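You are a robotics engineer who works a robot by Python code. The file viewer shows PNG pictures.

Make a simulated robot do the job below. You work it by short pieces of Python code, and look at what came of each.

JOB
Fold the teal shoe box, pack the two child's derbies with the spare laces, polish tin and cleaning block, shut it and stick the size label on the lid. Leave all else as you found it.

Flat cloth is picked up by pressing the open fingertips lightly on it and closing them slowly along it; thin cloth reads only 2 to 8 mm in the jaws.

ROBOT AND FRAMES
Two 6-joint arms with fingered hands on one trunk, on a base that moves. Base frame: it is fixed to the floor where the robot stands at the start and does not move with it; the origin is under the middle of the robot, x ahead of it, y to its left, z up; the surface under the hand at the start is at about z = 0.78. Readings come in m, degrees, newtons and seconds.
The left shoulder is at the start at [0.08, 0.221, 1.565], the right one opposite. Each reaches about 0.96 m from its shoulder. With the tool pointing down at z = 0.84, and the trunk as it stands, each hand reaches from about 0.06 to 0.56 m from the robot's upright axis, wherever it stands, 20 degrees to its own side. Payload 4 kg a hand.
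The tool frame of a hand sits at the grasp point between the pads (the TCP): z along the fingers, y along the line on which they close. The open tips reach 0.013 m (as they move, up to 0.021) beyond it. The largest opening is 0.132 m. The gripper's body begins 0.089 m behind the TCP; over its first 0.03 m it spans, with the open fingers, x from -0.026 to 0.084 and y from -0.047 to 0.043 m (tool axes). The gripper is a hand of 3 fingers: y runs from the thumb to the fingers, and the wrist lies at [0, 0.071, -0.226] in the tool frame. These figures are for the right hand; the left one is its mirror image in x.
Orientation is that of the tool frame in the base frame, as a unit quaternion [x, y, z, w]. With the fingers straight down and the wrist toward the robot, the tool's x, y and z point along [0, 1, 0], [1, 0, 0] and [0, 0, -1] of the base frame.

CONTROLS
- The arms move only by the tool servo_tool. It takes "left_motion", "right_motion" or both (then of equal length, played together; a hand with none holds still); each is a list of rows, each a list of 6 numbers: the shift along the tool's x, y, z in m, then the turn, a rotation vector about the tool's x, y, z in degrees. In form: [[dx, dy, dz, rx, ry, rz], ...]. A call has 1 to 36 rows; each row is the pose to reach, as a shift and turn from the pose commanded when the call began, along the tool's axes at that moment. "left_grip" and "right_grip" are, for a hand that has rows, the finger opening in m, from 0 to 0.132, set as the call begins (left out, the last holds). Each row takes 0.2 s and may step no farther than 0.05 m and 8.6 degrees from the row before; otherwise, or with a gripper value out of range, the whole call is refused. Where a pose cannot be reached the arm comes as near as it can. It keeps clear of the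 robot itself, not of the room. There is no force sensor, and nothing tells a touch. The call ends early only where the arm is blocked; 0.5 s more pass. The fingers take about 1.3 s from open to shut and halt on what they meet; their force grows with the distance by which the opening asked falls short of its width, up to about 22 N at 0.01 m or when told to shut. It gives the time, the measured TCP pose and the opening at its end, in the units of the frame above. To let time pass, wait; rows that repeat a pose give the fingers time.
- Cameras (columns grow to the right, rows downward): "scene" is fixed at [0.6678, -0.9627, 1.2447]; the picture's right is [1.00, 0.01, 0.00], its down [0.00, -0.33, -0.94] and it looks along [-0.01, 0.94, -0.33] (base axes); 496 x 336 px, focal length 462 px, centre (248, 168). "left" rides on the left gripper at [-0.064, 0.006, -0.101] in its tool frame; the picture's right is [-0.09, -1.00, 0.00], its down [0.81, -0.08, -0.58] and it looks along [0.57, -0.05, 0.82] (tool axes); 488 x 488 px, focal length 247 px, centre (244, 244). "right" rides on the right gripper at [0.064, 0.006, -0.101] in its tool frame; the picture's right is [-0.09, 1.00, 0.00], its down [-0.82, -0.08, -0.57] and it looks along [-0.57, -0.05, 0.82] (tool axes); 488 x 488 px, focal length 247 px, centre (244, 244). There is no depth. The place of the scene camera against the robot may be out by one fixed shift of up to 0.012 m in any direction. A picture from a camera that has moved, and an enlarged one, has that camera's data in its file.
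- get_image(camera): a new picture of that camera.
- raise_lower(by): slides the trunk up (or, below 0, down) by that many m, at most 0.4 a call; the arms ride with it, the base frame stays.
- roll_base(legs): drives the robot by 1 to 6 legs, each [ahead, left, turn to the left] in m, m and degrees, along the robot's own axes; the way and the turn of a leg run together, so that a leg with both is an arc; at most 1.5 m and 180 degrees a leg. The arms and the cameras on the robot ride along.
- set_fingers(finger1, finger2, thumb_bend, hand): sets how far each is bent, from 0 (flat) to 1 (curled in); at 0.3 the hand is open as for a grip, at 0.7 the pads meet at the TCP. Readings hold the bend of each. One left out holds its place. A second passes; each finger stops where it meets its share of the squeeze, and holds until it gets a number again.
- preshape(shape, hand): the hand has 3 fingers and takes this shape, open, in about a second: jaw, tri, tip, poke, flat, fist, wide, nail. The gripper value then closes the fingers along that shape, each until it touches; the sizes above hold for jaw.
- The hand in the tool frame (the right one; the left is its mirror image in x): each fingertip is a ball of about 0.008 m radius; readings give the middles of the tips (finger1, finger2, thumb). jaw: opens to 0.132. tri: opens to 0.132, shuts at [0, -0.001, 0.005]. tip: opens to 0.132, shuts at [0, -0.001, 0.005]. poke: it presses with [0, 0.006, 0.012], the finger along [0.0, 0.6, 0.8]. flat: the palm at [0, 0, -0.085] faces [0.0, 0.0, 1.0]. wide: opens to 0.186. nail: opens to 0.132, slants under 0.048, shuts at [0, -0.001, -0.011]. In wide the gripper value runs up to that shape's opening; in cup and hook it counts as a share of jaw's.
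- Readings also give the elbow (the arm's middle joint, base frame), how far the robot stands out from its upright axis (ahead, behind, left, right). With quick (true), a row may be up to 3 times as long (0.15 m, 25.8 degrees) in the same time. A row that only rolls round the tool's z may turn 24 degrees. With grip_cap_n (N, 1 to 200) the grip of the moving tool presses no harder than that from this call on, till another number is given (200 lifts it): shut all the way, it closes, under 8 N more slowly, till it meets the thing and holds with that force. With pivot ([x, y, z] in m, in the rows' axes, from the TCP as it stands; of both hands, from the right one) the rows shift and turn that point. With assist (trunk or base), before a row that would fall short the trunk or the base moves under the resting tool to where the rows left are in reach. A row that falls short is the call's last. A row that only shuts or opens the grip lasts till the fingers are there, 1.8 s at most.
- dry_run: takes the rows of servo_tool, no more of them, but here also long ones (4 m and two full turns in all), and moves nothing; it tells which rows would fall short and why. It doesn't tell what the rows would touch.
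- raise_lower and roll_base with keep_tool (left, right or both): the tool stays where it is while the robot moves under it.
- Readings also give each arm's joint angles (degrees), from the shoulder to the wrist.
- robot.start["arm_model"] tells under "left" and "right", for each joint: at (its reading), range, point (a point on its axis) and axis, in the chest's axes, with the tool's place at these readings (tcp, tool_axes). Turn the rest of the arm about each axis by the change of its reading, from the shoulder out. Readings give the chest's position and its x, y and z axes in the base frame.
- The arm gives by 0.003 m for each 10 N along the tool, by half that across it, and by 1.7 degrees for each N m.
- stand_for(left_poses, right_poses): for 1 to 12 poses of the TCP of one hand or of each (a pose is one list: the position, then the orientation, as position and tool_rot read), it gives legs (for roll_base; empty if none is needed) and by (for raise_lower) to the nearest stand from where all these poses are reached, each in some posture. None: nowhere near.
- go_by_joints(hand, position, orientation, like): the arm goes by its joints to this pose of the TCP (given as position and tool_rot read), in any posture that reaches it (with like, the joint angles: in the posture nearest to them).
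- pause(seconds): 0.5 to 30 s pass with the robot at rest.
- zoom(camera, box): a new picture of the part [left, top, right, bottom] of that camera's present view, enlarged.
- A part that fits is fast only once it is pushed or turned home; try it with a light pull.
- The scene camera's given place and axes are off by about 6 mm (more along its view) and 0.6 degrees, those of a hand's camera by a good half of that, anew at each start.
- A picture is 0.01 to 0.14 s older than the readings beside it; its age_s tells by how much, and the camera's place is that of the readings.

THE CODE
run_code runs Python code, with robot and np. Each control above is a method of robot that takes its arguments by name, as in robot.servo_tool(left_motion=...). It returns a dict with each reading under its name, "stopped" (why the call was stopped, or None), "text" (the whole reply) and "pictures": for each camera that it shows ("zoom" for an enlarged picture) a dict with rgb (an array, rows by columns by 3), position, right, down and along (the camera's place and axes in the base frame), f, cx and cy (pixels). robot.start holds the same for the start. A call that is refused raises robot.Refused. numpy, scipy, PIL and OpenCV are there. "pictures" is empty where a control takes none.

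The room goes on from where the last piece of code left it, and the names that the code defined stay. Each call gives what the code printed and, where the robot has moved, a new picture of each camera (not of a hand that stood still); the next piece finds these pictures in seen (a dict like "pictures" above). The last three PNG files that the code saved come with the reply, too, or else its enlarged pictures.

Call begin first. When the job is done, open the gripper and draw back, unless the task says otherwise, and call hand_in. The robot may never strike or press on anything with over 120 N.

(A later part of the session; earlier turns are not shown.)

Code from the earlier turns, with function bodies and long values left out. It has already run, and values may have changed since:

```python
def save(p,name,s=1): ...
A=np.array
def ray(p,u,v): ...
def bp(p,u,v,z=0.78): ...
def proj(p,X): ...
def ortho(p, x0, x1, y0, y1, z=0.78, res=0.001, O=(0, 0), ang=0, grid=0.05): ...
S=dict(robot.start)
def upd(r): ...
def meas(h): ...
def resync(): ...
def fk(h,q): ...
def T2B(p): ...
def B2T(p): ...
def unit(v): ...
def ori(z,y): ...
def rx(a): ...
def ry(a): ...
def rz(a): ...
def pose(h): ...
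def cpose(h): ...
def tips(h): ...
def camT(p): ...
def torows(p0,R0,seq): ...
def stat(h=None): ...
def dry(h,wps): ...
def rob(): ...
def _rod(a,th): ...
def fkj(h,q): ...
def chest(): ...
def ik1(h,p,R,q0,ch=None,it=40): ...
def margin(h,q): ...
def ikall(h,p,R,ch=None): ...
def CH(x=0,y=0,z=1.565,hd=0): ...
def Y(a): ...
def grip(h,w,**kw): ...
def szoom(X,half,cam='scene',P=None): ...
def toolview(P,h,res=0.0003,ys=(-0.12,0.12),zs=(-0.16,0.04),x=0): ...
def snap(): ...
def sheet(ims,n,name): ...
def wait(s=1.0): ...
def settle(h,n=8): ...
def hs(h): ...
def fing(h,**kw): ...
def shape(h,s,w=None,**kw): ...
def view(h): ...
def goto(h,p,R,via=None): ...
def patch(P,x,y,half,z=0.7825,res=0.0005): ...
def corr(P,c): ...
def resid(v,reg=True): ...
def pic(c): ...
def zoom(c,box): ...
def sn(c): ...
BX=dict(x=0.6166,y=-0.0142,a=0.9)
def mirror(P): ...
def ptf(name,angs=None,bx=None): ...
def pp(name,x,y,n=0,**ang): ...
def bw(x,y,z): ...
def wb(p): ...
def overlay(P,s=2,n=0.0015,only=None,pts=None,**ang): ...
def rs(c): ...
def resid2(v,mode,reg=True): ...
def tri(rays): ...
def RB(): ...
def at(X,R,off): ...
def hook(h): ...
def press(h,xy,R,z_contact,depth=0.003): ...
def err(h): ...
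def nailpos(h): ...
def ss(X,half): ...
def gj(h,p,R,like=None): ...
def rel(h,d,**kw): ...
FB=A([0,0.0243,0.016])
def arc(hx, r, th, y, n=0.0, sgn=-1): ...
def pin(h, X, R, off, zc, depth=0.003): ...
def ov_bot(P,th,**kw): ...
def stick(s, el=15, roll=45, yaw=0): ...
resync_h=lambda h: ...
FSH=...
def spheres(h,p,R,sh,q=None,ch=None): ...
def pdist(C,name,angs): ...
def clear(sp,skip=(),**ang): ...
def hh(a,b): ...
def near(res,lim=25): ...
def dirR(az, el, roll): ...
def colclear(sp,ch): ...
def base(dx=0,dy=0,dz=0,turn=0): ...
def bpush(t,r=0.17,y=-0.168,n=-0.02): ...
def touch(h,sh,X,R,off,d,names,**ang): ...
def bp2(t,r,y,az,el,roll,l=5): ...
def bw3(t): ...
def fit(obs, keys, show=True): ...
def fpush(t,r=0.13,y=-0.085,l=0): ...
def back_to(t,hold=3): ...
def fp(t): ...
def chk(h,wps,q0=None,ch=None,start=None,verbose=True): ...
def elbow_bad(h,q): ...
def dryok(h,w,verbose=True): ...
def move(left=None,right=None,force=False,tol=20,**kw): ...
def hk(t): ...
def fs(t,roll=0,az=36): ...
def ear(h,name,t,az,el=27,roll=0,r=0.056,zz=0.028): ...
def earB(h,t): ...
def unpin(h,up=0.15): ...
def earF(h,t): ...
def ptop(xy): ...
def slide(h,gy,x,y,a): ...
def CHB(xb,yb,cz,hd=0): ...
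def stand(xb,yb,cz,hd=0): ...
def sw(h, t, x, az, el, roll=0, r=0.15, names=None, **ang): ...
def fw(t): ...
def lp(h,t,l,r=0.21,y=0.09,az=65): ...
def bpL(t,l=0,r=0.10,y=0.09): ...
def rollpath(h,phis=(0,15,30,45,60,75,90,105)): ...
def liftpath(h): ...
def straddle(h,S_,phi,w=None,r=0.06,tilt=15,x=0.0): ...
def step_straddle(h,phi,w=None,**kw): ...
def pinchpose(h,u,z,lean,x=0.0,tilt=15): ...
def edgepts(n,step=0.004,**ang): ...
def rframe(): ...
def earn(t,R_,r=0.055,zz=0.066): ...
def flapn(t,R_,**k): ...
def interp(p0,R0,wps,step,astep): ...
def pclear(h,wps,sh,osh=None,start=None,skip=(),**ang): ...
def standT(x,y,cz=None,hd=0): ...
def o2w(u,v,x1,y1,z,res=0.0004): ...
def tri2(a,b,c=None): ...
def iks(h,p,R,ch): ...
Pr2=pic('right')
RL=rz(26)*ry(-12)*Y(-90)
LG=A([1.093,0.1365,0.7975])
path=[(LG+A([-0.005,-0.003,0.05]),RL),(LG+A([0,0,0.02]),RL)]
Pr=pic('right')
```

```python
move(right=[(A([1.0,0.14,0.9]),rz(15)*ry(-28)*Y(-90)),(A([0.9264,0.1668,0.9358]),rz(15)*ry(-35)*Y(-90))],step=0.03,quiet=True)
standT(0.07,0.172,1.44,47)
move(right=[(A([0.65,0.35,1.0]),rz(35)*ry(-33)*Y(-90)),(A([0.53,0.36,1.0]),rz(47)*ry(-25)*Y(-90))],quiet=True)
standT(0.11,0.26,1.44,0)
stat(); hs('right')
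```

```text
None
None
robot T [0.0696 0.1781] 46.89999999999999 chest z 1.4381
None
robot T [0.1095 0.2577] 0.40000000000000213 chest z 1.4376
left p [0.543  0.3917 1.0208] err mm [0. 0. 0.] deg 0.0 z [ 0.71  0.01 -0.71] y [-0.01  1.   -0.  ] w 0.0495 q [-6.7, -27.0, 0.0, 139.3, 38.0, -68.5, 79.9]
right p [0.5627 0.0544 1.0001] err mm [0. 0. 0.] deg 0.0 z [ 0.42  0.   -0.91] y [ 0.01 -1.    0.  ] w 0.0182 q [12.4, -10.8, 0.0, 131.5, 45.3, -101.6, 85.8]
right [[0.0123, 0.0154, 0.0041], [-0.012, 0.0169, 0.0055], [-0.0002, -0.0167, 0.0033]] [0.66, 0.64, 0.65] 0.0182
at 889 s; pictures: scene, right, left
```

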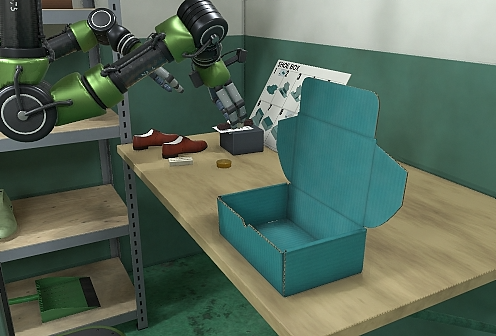

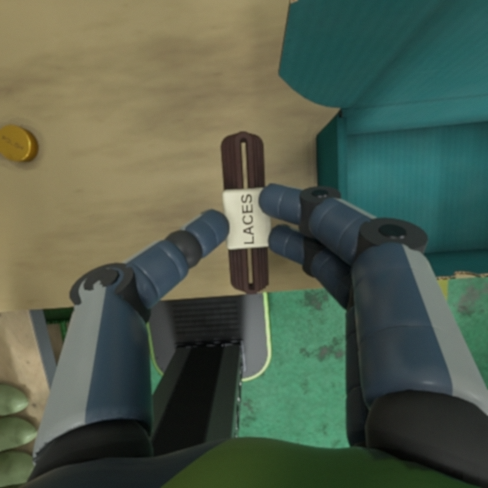

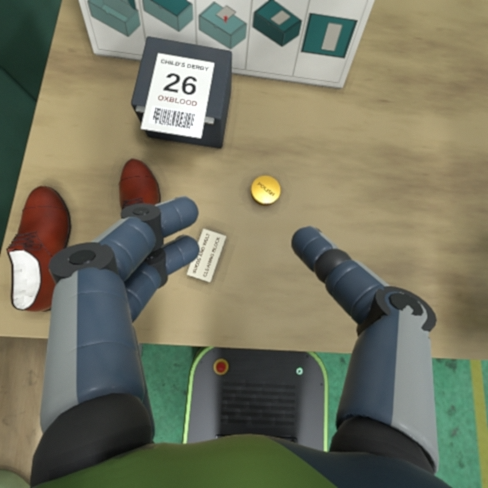

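```python
def fsh(w):
    t=np.clip(w/0.06,0,2.2)
    def mix(a,b,t): return [tuple(A(x)+(A(y)-A(x))*t) for x,y in zip(a,b)]
    if t<=1: 
        F=mix([(0.03,-0.093),(0.032,-0.043),(0.021,-0.012),(0.008,0.005)],FSH['half'][0],t); T_=mix([(-0.03,-0.092),(-0.039,-0.042),(-0.009,0.004)],FSH['half'][1],t)
    else:
        F=mix(FSH['half'][0],FSH['open'][0],(t-1)/1.2); T_=mix(FSH['half'][1],FSH['open'][1],(t-1)/1.2)
    return (F,T_)
Rp=RB()*ry(-10)*rz(-90)*ry(-12)*Y(-90)
tgt=bw(0.032,0.010,0.0215)
path=[(A([0.54,0.0,0.98]),rz(-40)*ry(-20)*Y(-90)),(bw(0.0,0.02,0.16),Rp),(bw(0.025,0.01,0.08),Rp),(tgt,Rp)]
print(chk('right',path)[0]); pclear('right',path,fsh(0.032))
print(clear(spheres('right',tgt,Rp,fsh(0.032))))
```

```text
right ok margin 13 [ 27.  -7.   0.  94.  19. -38. 140.]
True
 wp 0 (83, 'fL', 'tip') 
 wp 1 (45, 'lid', 'thumb') 
 wp 2 (14, 'lid', 'thumb') 
 wp 3 (-1, 'bot', 'tip') 
{'finger': (14, 'bot'), 'tip': (-1, 'bot'), 'thumb': (2, 'B'), 'palm': (30, 'lid'), 'cuff': (42, 'lid'), 'cam': (67, 'lid'), 'wrist': (82, 'F')}
at 889 s; pictures: none, as the robot has not moved
```

```python
tgt=bw(0.028,0.010,0.0238)
move(right=path[:3],step=0.03,quiet=True); hs('right')
Pa=pic('right')
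move(right=(tgt,Rp),step=0.01,quiet=True); print(err('right'),wb(tips('right')))
grip('right',0.033,grip_cap_n=200); wait(0.5)
move(right=[(bw(0.022,0.01,0.06),Rp),(bw(-0.005,0.03,0.15),Rp)],step=0.015,quiet=True)
Pr=pic('right'); sheet([overlay(Pa,only=['bot']),overlay(Pr,only=['bot'])],2,'a.png')
```

```text
right [[0.0123, 0.0154, 0.0041], [-0.012, 0.0169, 0.0055], [-0.0002, -0.0167, 0.0033]] [0.66, 0.64, 0.65] 0.0182
[-0.1269  1.2982  2.8   ] [[ 0.013  -0.0016  0.0225]
 [ 0.0124  0.022   0.017 ]
 [ 0.0454  0.0109  0.0269]]
at 899 s; pictures: scene, right, left, a.png
```

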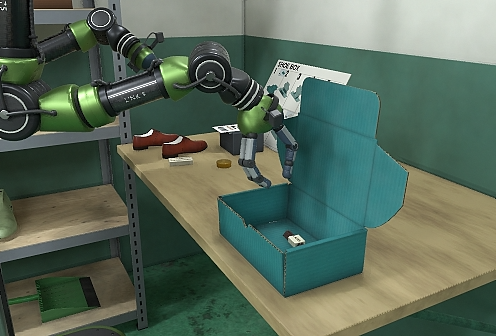

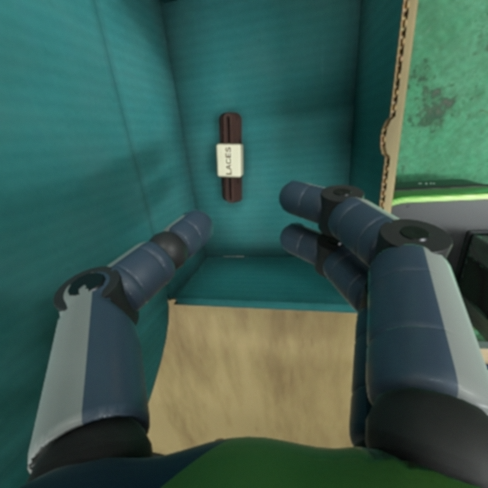

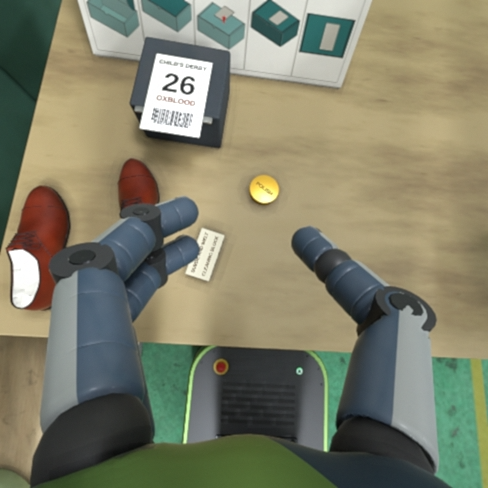

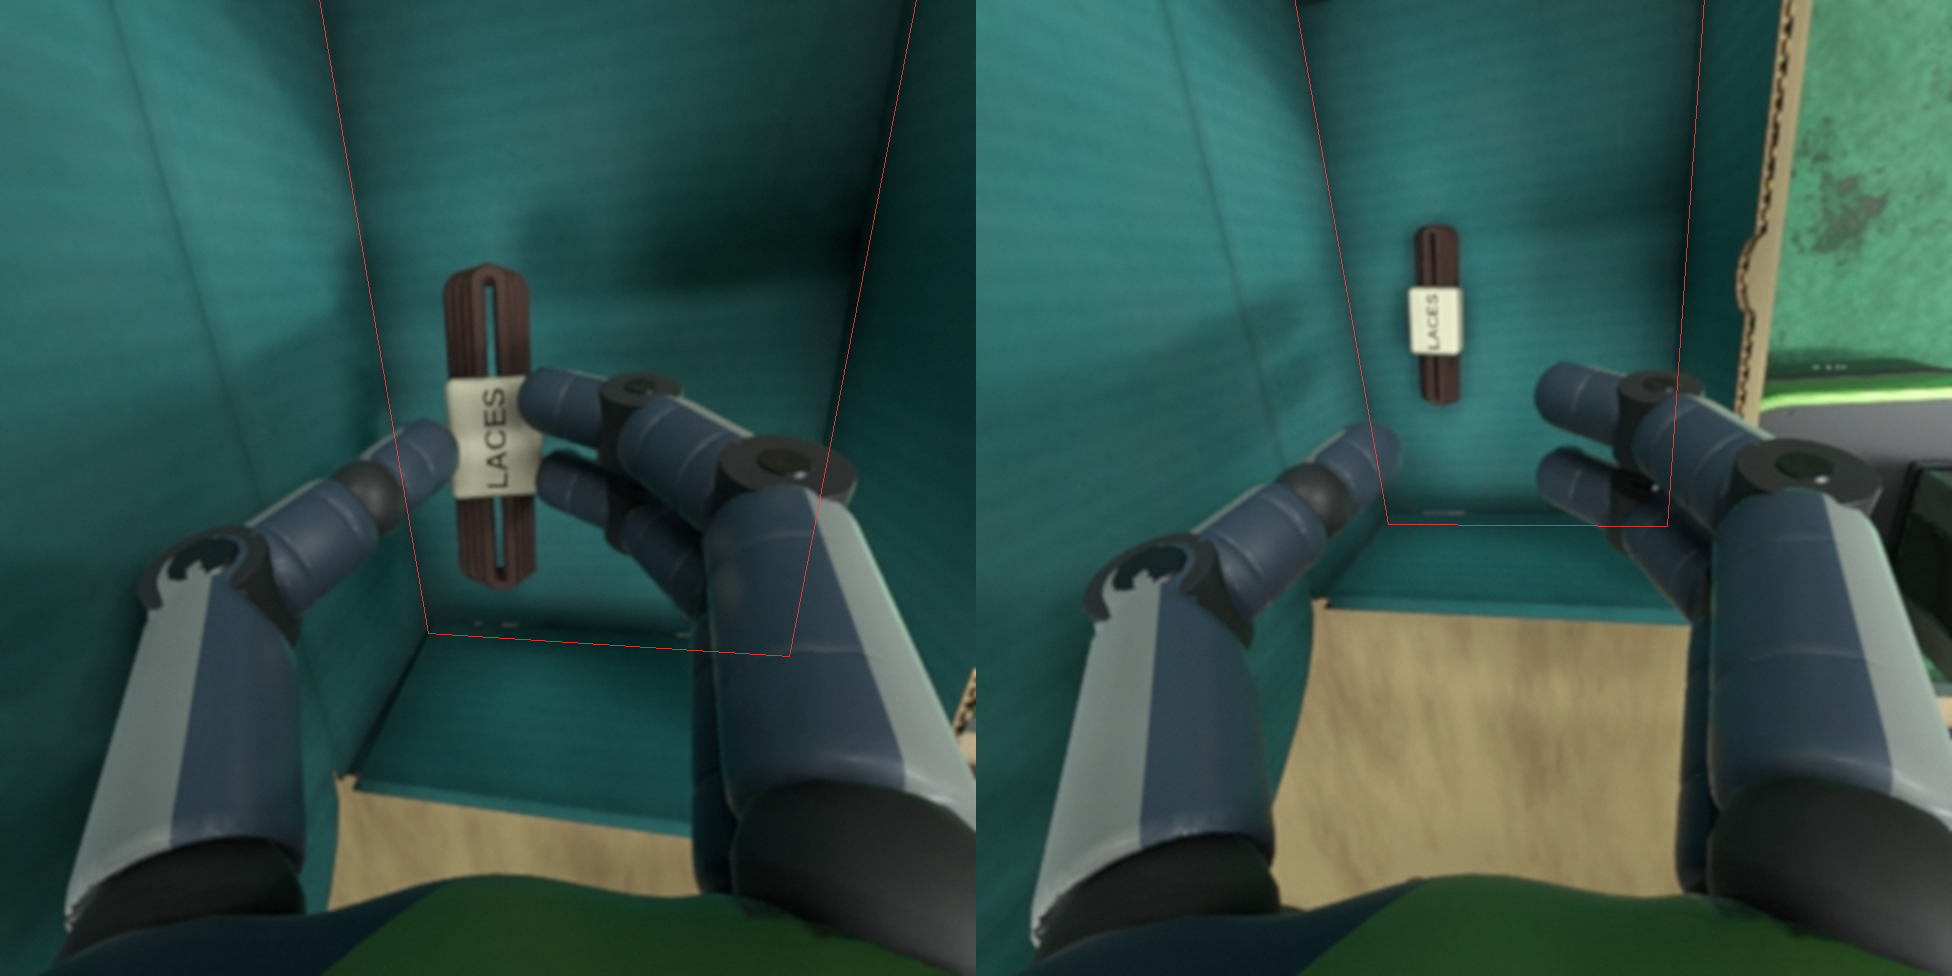

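```python
Pl=pic('left'); print('tin',bp(Pl,264,189,0.7945),'blk',bp(Pl,205.5,255.5,0.7945))
wl=(A([0.62,0.5,1.30]),ry(-85)*Y(90))
print(chk('left',[wl]))
BLK=A([0.5624,0.4343,0.796]); Rb=Y(-102.7)
pathb=[(A([0.54,0.0,0.96]),Y(-140)),(A([0.56,0.3,0.92]),Rb),(BLK+A([0,0,0.05]),Rb),(BLK,Rb)]
ok,q=chk('right',pathb)
qL=chk('left',[wl],verbose=False)[1]
print(hh(spheres('right',*pathb[-1],fsh(0.05),q),spheres('left',*wl,fsh(0.05),qL)))
TIN=A([0.6705,0.357,0.796]);Rt=Y(-90)
chk('right',[(A([0.54,0.0,0.96]),Y(-140)),(A([0.6,0.3,0.92]),Rt),(TIN+A([0,0,0.05]),Rt),(TIN,Rt)])
for y in(-0.072,0.085):
    Rq=RB()*Y(180); w=[(bw(0.01,y,0.13),Rq),(bw(0.015,y,0.019),Rq)]
    chk('right',w); print(clear(spheres('right',*w[1],fsh(0.055))))
```

```text
tin [0.67   0.3556 0.7945] blk [0.5605 0.4325 0.7945]
left FAIL wp 0 at [0.5696 0.4297 1.1225] q [  6. -24.   0. 147.  48. -74.  69.] jump 3 
(False, array([  2.9443, -24.9254,   0.    , 145.4579,  45.0581, -72.5579,  71.1299]))
right ok margin 21 [-42.  18.   0.  67.  27. -53. 135.]
(164, 'forearm', 'forearm')
right ok margin 21 [-27.  29.   0.  49.  40. -63. 104.]
right ok margin 26 [ 41.   6.   0.  82.  29. -60. 131.]
{'finger': (22, 'bot'), 'tip': (3, 'bot'), 'thumb': (3, 'B'), 'palm': (27, 'lid'), 'cuff': (36, 'lid'), 'cam': (21, 'SR'), 'wrist': (94, 'lid')}
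right ok margin 13 [ 20.  -6.   0.  96.  16. -53. 154.]
{'finger': (12, 'IL'), 'tip': (3, 'bot'), 'thumb': (3, 'B'), 'palm': (27, 'lid'), 'cuff': (35, 'IL'), 'cam': (63, 'lid'), 'wrist': (94, 'lid')}
at 899 s; pictures: none, as the robot has not moved
```

```python
move(left=[(A([0.66,0.45,1.08]),ry(-65)*Y(90)),(A([0.72,0.52,1.28]),ry(-90)*Y(90))],quiet=True)
qL=S['left_joint angles']
print(hh(spheres('right',*pathb[-2],fsh(0.05),chk('right',pathb[:3],verbose=False)[1]),spheres('left',*pose('left'),fsh(0.05),qL)))
move(right=pathb[:2]+[(BLK+A([0,0,0.03]),Rb)],rg=0.056,quiet=True); wait(0.5)
Pr=pic('right'); overlay(Pr,only=[],pts=[A([0.5624,0.4343,0.7945])]).save('a.png'); stat('right')
```

```text
(147, 'forearm', 'elbow')
right p [0.5629 0.4354 0.8258] err mm [ 0.5  1.1 -0.2] deg 0.2 z [-0. -0. -1.] y [-0.22 -0.98  0.  ] w 0.055 q [-42.2, 16.1, 0.0, 74.4, 25.3, -58.6, 138.3]
at 907 s; pictures: scene, right, left, a.png
```

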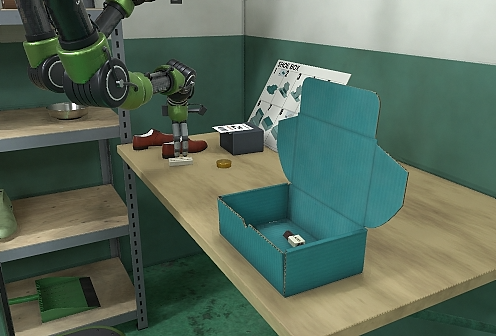

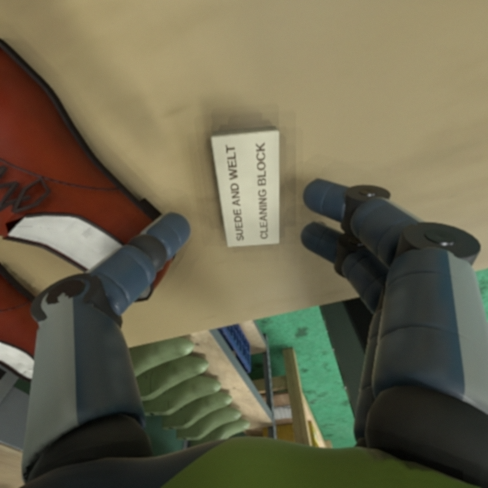

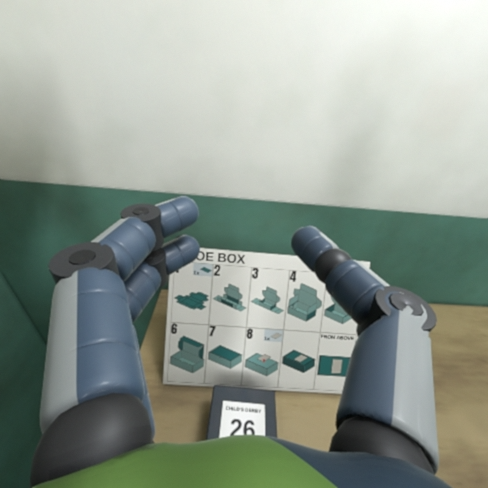

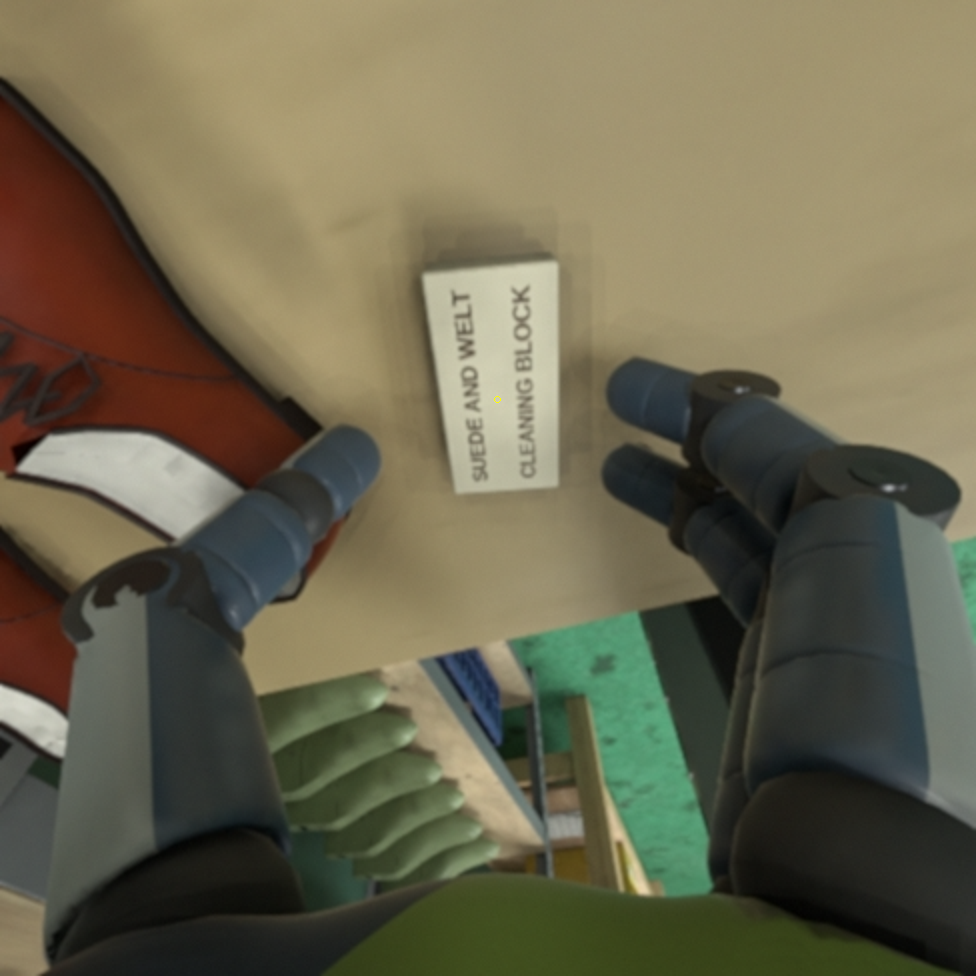

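```python
move(right=(A([0.5624,0.434,0.7945]),Rb),rg=0.048,step=0.008,quiet=True); print(tips('right'))
grip('right',0.0,grip_cap_n=10); wait(0.3); hs('right')
move(right=(BLK+A([0,0,0.04]),Rb),step=0.01,quiet=True); hs('right')
Rq=RB()*ry(-6)*Y(180)
path=[(A([0.56,0.3,0.92]),Rb),(A([0.54,0.02,0.94]),Y(-140)),(bw(0.0,-0.072,0.14),Rq),(bw(0.02,-0.072,0.05),Rq)]
pclear('right',path,fsh(0.035))
move(right=path,step=0.03,quiet=True); hs('right')
print(clear(spheres('right',bw(0.022,-0.072,0.02),Rq,fsh(0.046))))
```

```text
[[0.5658 0.3982 0.7912]
 [0.5431 0.4046 0.7909]
 [0.5687 0.4648 0.7926]]
Traceback (most recent call last):
  File "code171", line 2, in <module>
    grip('right',0.0,grip_cap_n=10); wait(0.3); hs('right')
                                     ~~~~^^^^^
  File "code17", line 2, in wait
    def wait(s=1.0): upd(robot.pause(seconds=s))
                         ~~~~~~~~~~~^^^^^^^^^^^
Refused: 0.3 is not a number from 0.5 to 30
at 909 s; pictures: scene, right
```

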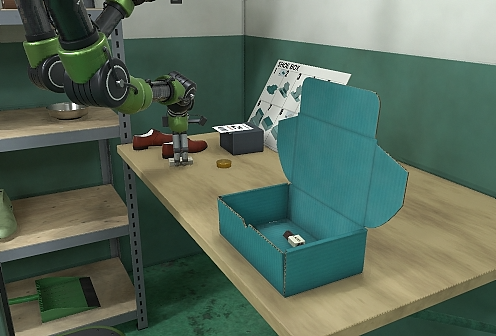

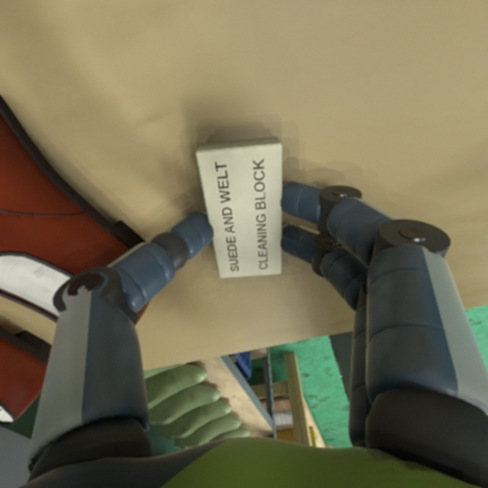

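```python
hs('right'); zg=pose('right')[0][2]-0.78; print(zg)
move(right=(BLK+A([0,0,0.04]),Rb),step=0.01,quiet=True); hs('right')
Rq=RB()*ry(-6)*Y(180)
path=[(A([0.56,0.3,0.92]),Rb),(A([0.54,0.02,0.94]),Y(-140)),(bw(0.0,-0.072,0.14),Rq),(bw(0.02,-0.072,0.05),Rq)]
pclear('right',path,fsh(0.035))
move(right=path,step=0.03,quiet=True); hs('right')
print(clear(spheres('right',bw(0.022,-0.072,0.02),Rq,fsh(0.046))))
overlay(pic('right'),only=['bot']).save('a.png')
```

```text
right [[0.0114, 0.0243, 0.0052], [-0.0122, 0.0224, 0.0041], [-0.0002, -0.0243, 0.0032]] [0.61, 0.61, 0.6] 0.0321
0.014299999999999868
right [[0.012, 0.0225, 0.0047], [-0.0122, 0.0224, 0.0041], [-0.0002, -0.0243, 0.0032]] [0.61, 0.61, 0.6] 0.0319
 wp 0 (55, 'table', 'tip') 
 wp 1 (65, 'fL', 'cam') 
 wp 2 (39, 'lid', 'thumb') 
 wp 3 (12, 'lid', 'thumb') 
right [[0.012, 0.0225, 0.0047], [-0.0122, 0.0224, 0.0041], [-0.0002, -0.0243, 0.0032]] [0.61, 0.61, 0.6] 0.0319
{'finger': (17, 'bot'), 'tip': (1, 'bot'), 'thumb': (5, 'B'), 'palm': (32, 'lid'), 'cuff': (42, 'IR'), 'cam': (21, 'SR'), 'wrist': (93, 'F')}
at 917 s; pictures: scene, right, a.png
```

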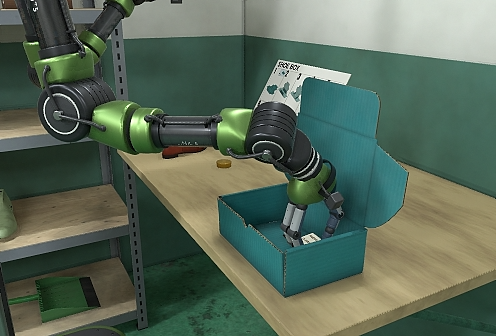

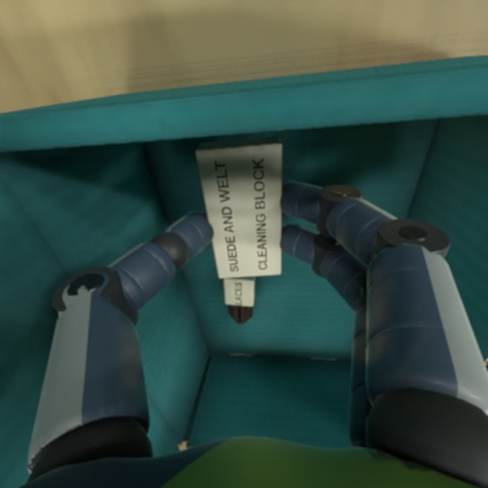

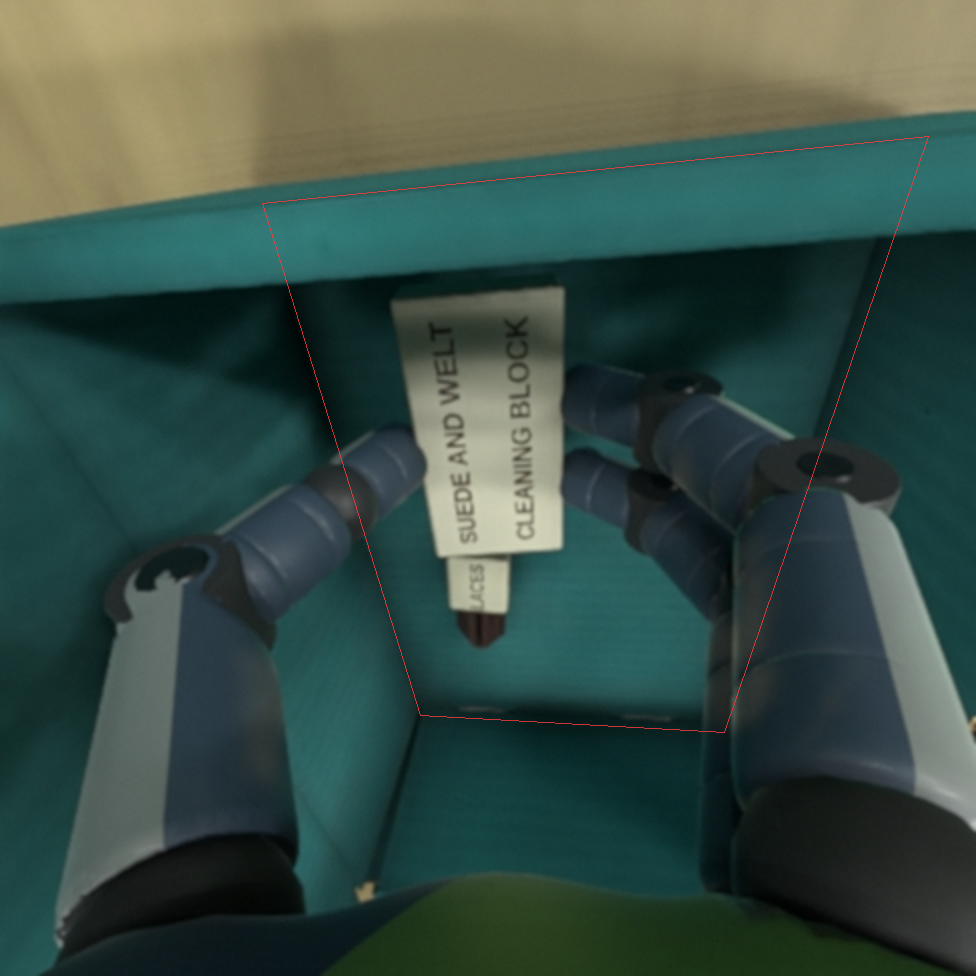

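```python
move(right=(bw(0.022,-0.075,0.0198),Rq),step=0.008,quiet=True); print(err('right'))
grip('right',0.046,grip_cap_n=200); wait(0.5)
move(right=[(bw(0.018,-0.072,0.06),Rq),(bw(-0.005,-0.04,0.15),Rq)],step=0.015,quiet=True)
Pa=pic('right')
Rt=Y(-90)
move(right=[(A([0.54,0.02,0.95]),Y(-140)),(A([0.6,0.3,0.92]),Rt),(TIN+A([0,0,0.03]),Rt)],rg=0.064,quiet=True); wait(0.5)
Pr=pic('right'); sheet([overlay(Pa,only=['bot']),overlay(Pr,only=[],pts=[A([0.6705,0.357,0.7945])])],2,'a.png')
```

```text
[-0.8607  0.3711  0.    ]
at 927 s; pictures: scene, right, a.png
```

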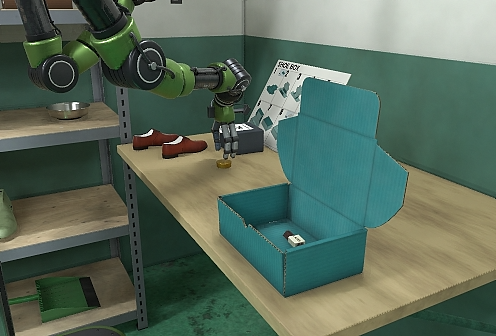

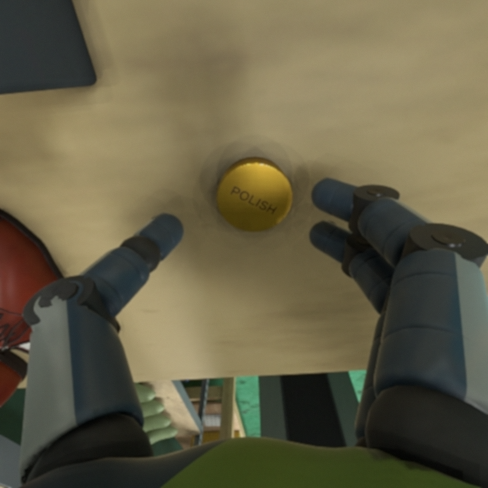

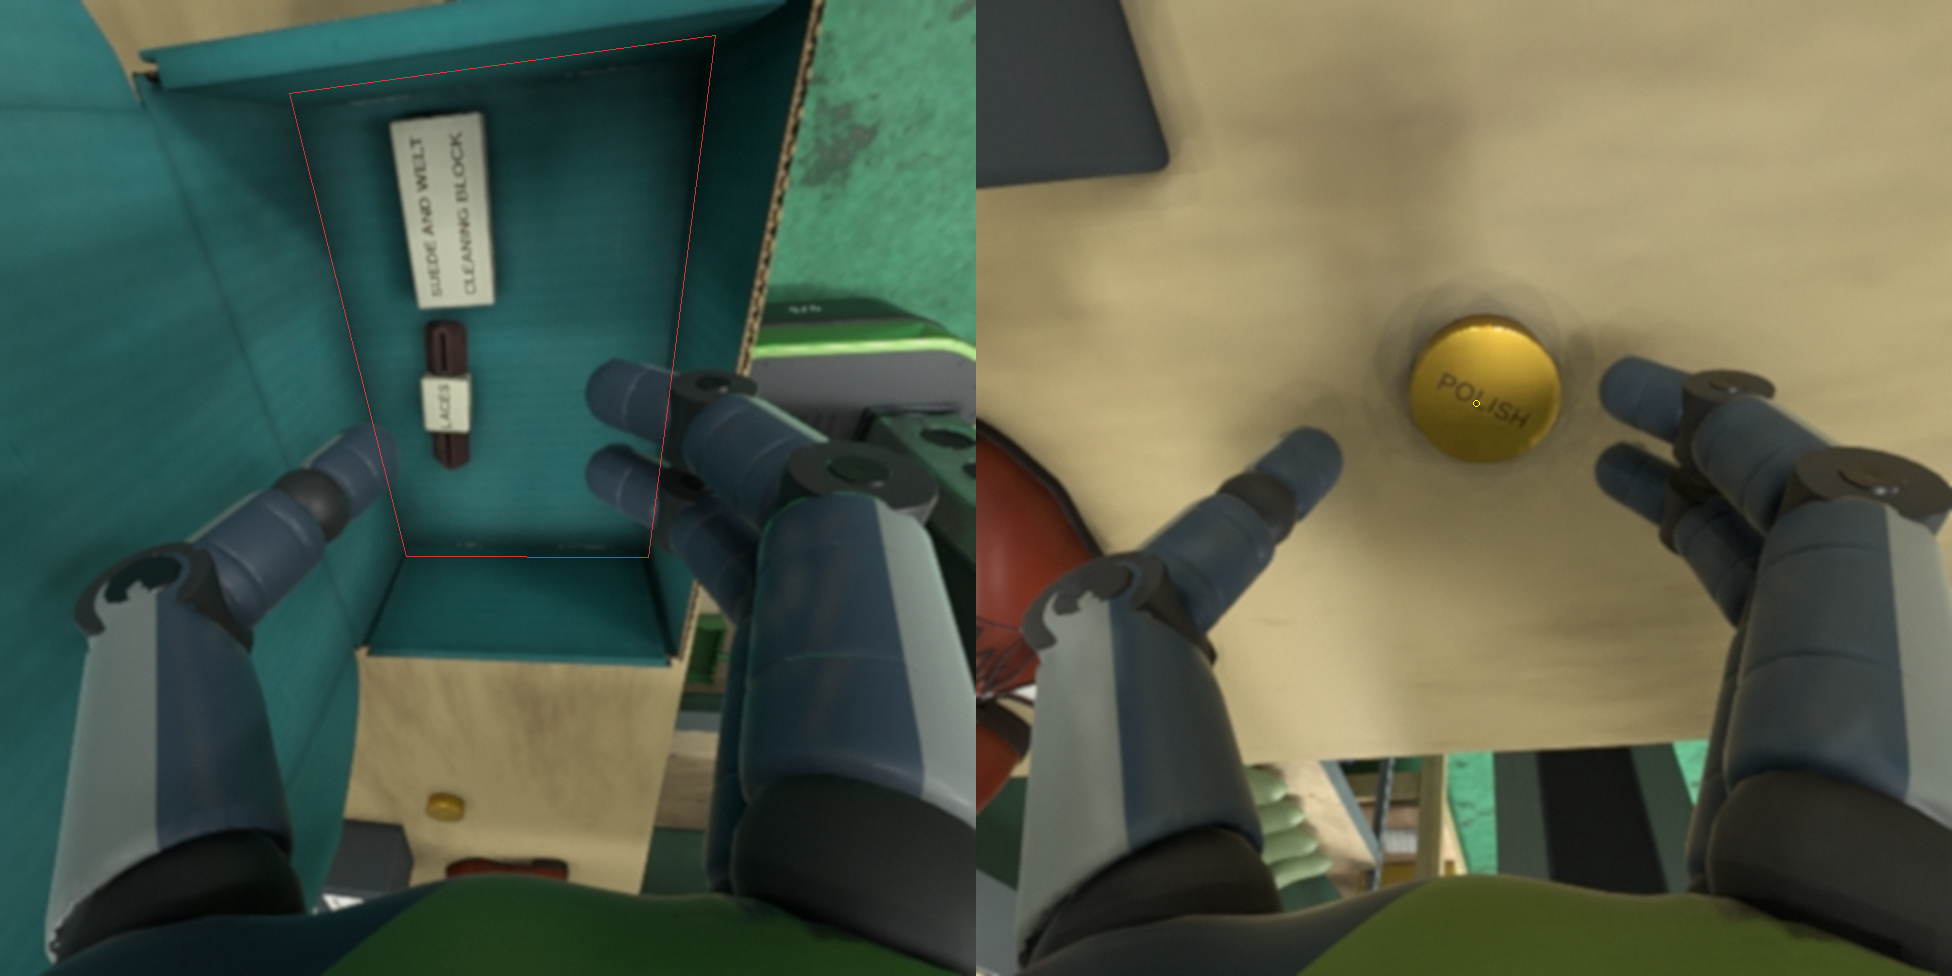

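```python
T0=bp(Pr,(1485-976)/2,399/2,0.7945); print(T0)
move(right=(A([T0[0],T0[1]-0.001,0.7935]),Rt),rg=0.06,step=0.008,quiet=True); print(tips('right'))
grip('right',0.0,grip_cap_n=10); wait(0.5); hs('right'); zg=pose('right')[0][2]-0.78
move(right=(TIN+A([0,0,0.04]),Rt),step=0.01,quiet=True); hs('right')
if S['right_width']>0.03:
    path=[(A([0.58,0.28,0.92]),Rt),(A([0.54,0.02,0.94]),Y(-140)),(bw(0.0,0.082,0.14),Rq),(bw(0.018,0.084,0.05),Rq)]
    pclear('right',path,fsh(0.042))
    move(right=path,step=0.03,quiet=True); hs('right')
    print(clear(spheres('right',bw(0.02,0.086,0.02),Rq,fsh(0.054))),zg)
    overlay(pic('right'),only=['bot']).save('a.png')
```

```text
[0.6717 0.3545 0.7945]
[[0.6833 0.3154 0.7895]
 [0.6594 0.3159 0.7892]
 [0.6721 0.3929 0.7897]]
right [[0.0117, 0.0284, 0.0048], [-0.0119, 0.0278, 0.0052], [0.0003, -0.0285, 0.0037]] [0.58, 0.58, 0.58] 0.0402
right [[0.0117, 0.0284, 0.0048], [-0.0119, 0.0278, 0.0052], [0.0001, -0.0269, 0.0033]] [0.58, 0.58, 0.58] 0.039
 wp 0 (53, 'table', 'tip') 
 wp 1 (59, 'fL', 'cam') 
 wp 2 (37, 'lid', 'thumb') 
 wp 3 (12, 'lid', 'thumb') 
right [[0.012, 0.0267, 0.0042], [-0.0119, 0.0278, 0.0052], [-0.0007, -0.0284, 0.0049]] [0.58, 0.59, 0.58] 0.0388
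{'finger': (11, 'IL'), 'tip': (1, 'bot'), 'thumb': (4, 'B'), 'palm': (30, 'IL'), 'cuff': (35, 'IL'), 'cam': (69, 'lid'), 'wrist': (92, 'F')} 0.014599999999999835
at 937 s; pictures: scene, right, a.png
```

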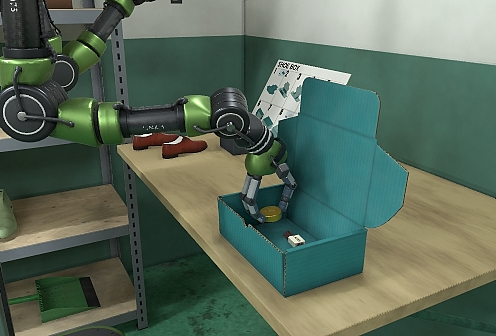

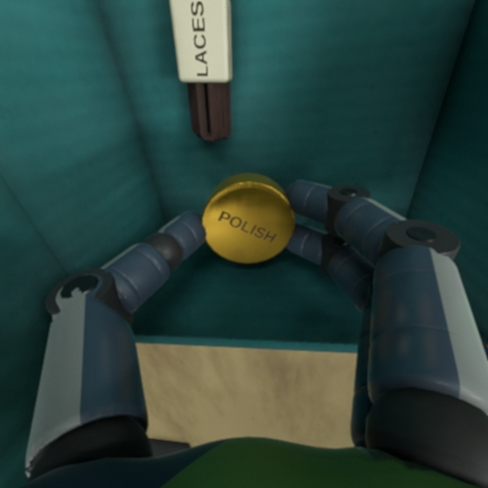

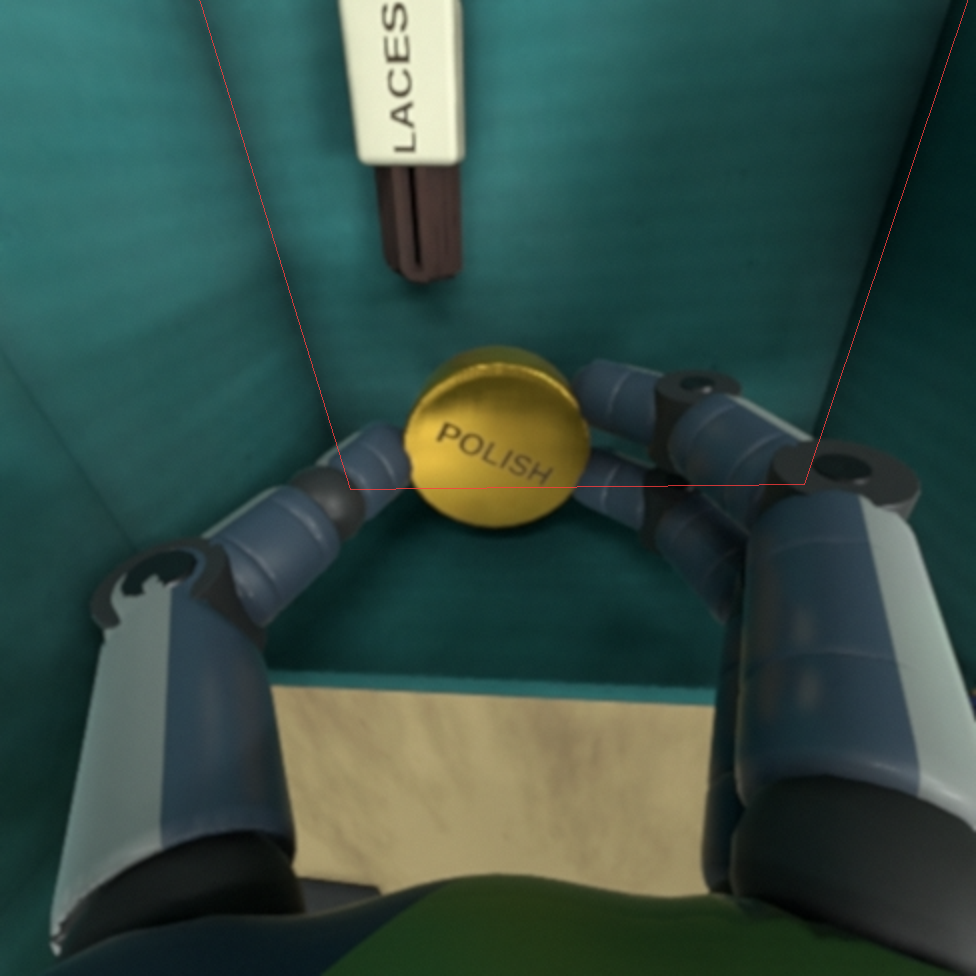

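```python
move(right=(bw(0.02,0.086,0.0205),Rq),step=0.008,quiet=True); print(err('right'))
grip('right',0.054,grip_cap_n=200); wait(0.5)
Rv=RB()*ry(-8)*rz(-90)*ry(-15)*Y(-90)
move(right=[(bw(0.016,0.082,0.06),Rq),(bw(-0.015,0.03,0.16),Rv)],step=0.015,quiet=True)
grip('right',0.1); wait(0.5)
Pr=pic('right')
def bortho(P,z,res=0.0003): return ortho(P,-0.1,0.1,-0.14,0.14,z=0.78+z,res=res,O=(BX['x'],BX['y']),ang=BX['a'],grid=0.02)
bortho(Pr,0.017).save('a.png')
Rf=RB()*ry(-20)*Y(180)
for X in[(-0.012,-0.074),(0.037,-0.074),(0.0,0.01),(0.05,0.01),(-0.02,0.086),(0.028,0.086)]:
    w=at(bw(*X,0.0125),Rf,FB); print(X,near(clear(spheres('right',*w,'flat')),20),chk('right',[(w[0]+A([0,0,0.1]),Rf),w],verbose=False))
```

```text
[ 1.285  -0.8727  0.8   ]
(-0.012, -0.074) {'tip': (2, 'bot'), 'thumb': (15, 'bot')} (True, array([ 49.7965,  -1.8218,   0.    ,  88.3901,  54.825 , -54.0429, 109.4496]))
(0.037, -0.074) {'tip': (2, 'bot'), 'thumb': (15, 'bot')} (True, array([ 44.401 ,   3.3897,   0.    ,  82.5096,  53.1003, -49.2945, 112.7982]))
(0.0, 0.01) {'tip': (2, 'bot'), 'thumb': (15, 'bot')} (True, array([ 38.2051,  -9.4397,   0.    ,  96.0133,  49.4172, -44.8894, 118.798 ]))
(0.05, 0.01) {'tip': (2, 'bot'), 'thumb': (14, 'lid'), 'palm': (18, 'lid')} (True, array([ 33.2075,  -3.2747,   0.    ,  89.9106,  46.0706, -41.2361, 123.7794]))
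(-0.02, 0.086) {'finger': (11, 'IL'), 'tip': (2, 'bot'), 'thumb': (15, 'bot')} (True, array([ 27.5929, -18.1842,   0.    , 103.3877,  42.729 , -36.2916, 128.5713]))
(0.028, 0.086) {'finger': (11, 'IL'), 'tip': (2, 'bot'), 'thumb': (15, 'bot')} (True, array([ 23.3303, -11.7015,   0.    ,  98.0477,  37.4168, -34.4262, 135.4664]))
at 944 s; pictures: scene, right, a.png
```

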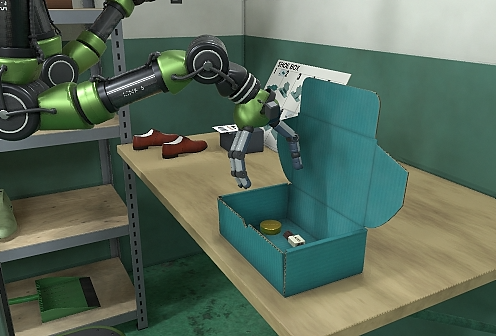

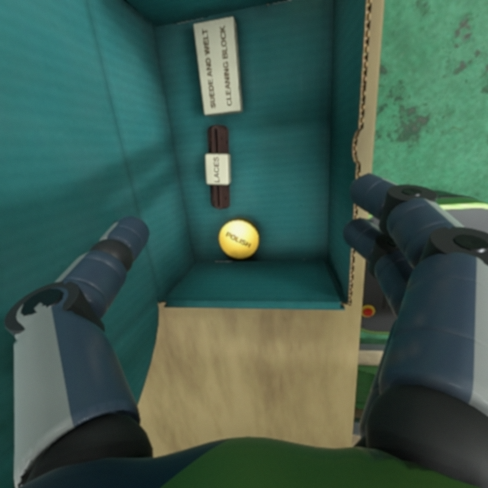

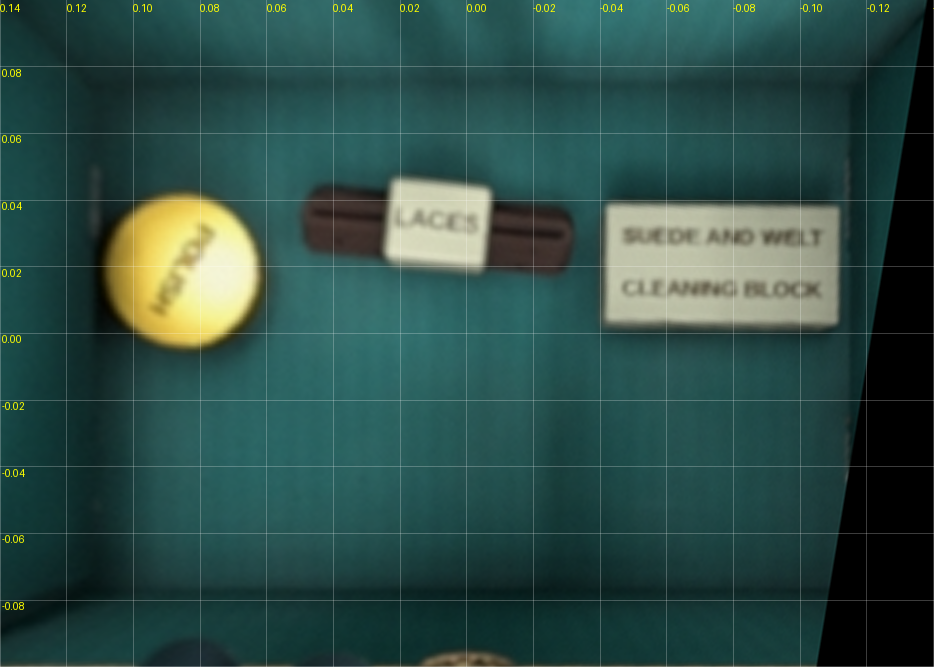

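```python
shape('right','flat'); wait(1.5); hs('right')
F_=lambda x,y,z=0.0135: at(bw(x,y,z),Rf,FB)
for (x0,x1,y) in[(-0.016,0.036,-0.076),(0.0,0.048,0.009),(-0.02,0.028,0.086)]:
    move(right=[F_(x0,y,0.06) if y>-0.07 else F_(x0-0.01,y+0.02,0.11),F_(x0,y,0.05),F_(x0,y)],step=0.025,quiet=True)
    move(right=F_(x1,y),step=0.007,quiet=True); print(wb(tips('right'))[:2].round(4).tolist())
    move(right=[F_(x1-0.012,y),F_(x1-0.02,y,0.06)],step=0.02,quiet=True)
move(right=(bw(-0.015,0.03,0.16),Rv),step=0.02,quiet=True)
shape('right','jaw',0.1); wait(1)
Pr=pic('right'); bortho(Pr,0.017).save('a.png')
```

```text
right [[0.0125, 0.0245, 0.0155], [-0.0121, 0.025, 0.0163], [0.0002, 0.023, 0.0007]] [0.55, 0.55, 0.0] 0.0
right [[0.0125, 0.0245, 0.0155], [-0.0121, 0.025, 0.0163], [0.0002, 0.023, 0.0007]] [0.55, 0.56, 0.0] 0.0
[[0.0351, -0.0866, 0.0153], [0.035, -0.062, 0.0143]]
[[0.0462, -0.0031, 0.0143], [0.0461, 0.0215, 0.0133]]
[[0.0283, 0.0742, 0.0122], [0.028, 0.0981, 0.0129]]
right [[0.0119, 0.0567, 0.0056], [-0.0116, 0.0572, 0.0063], [0.0007, -0.0587, 0.0044]] [0.4, 0.4, 0.4] 0.1004
at 970 s; pictures: scene, a.png
```

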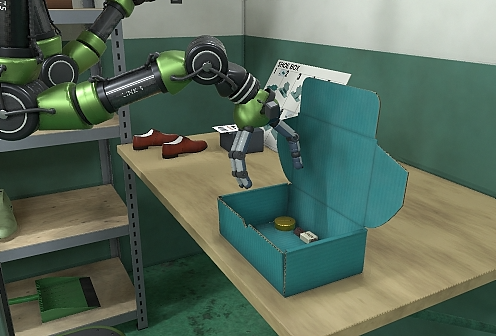

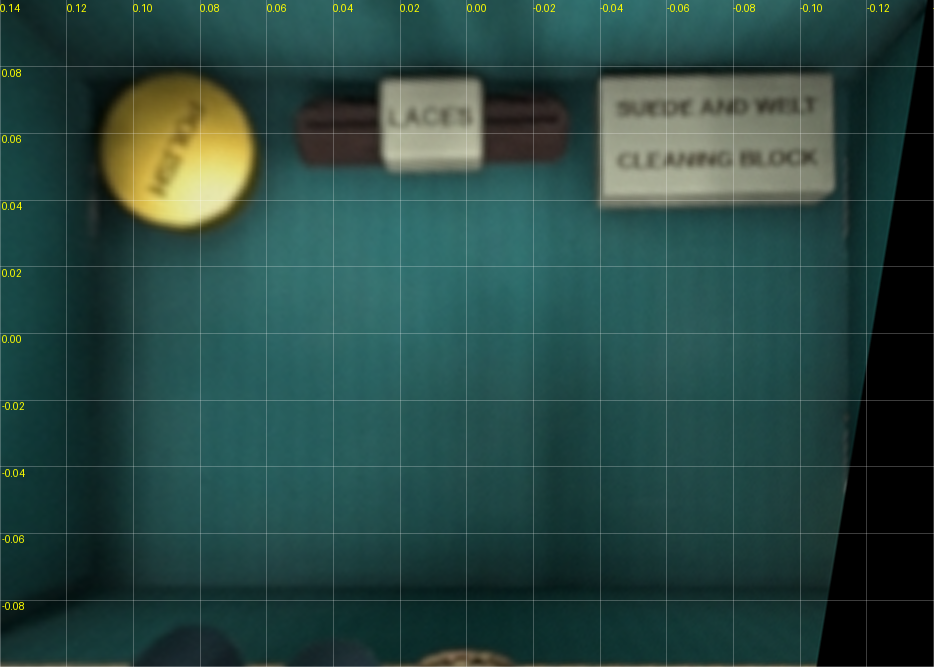

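```python
move(right=[(A([0.53,-0.08,1.0]),Y(-150)),(A([0.50,0.02,1.0]),ry(-15)*Y(-110))],rg=0.04,quiet=True)
SB=A([0.5455,0.652,0.813]); RsB=Y(10.4-90)
DR=lambda az,el,ro: RB().inv()*dirR(az,el,ro)
path=[(A([0.72,0.5,1.18]),DR(0,10,45)),(A([0.72,0.5,1.1]),DR(0,15,-20)),(A([0.68,0.55,1.02]),DR(5,30,-90)),(A([0.57,0.63,0.93]),rz(10)*ry(-15)*Y(-90)),(SB+A([0,0,0.075]),RsB)]
ok,q=chk('left',path+[(SB,RsB)])
if ok:
    move(left=path,lg=0.075); wait(0.5)
    Pl=pic('left'); overlay(Pl,only=[],pts=[A([0.4758,0.6393,0.828]),A([0.5447,0.6515,0.842]),A([0.6396,0.6704,0.80])]).save('a.png')
```

```text
left ok margin 16 [ 15.   1.   0.  91. -40. -88. -95.]
left p [0.5454 0.6509 0.8861] err mm [-0.1 -1.1 -1.9] deg 0.6 z [ 0.01 -0.01 -1.  ] y [ 0.18 -0.98  0.01] w 0.0746 q [15.1, 0.6, 0.0, 104.0, -39.8, -97.5, -103.1]
at 981 s; pictures: scene, right, left, a.png
```

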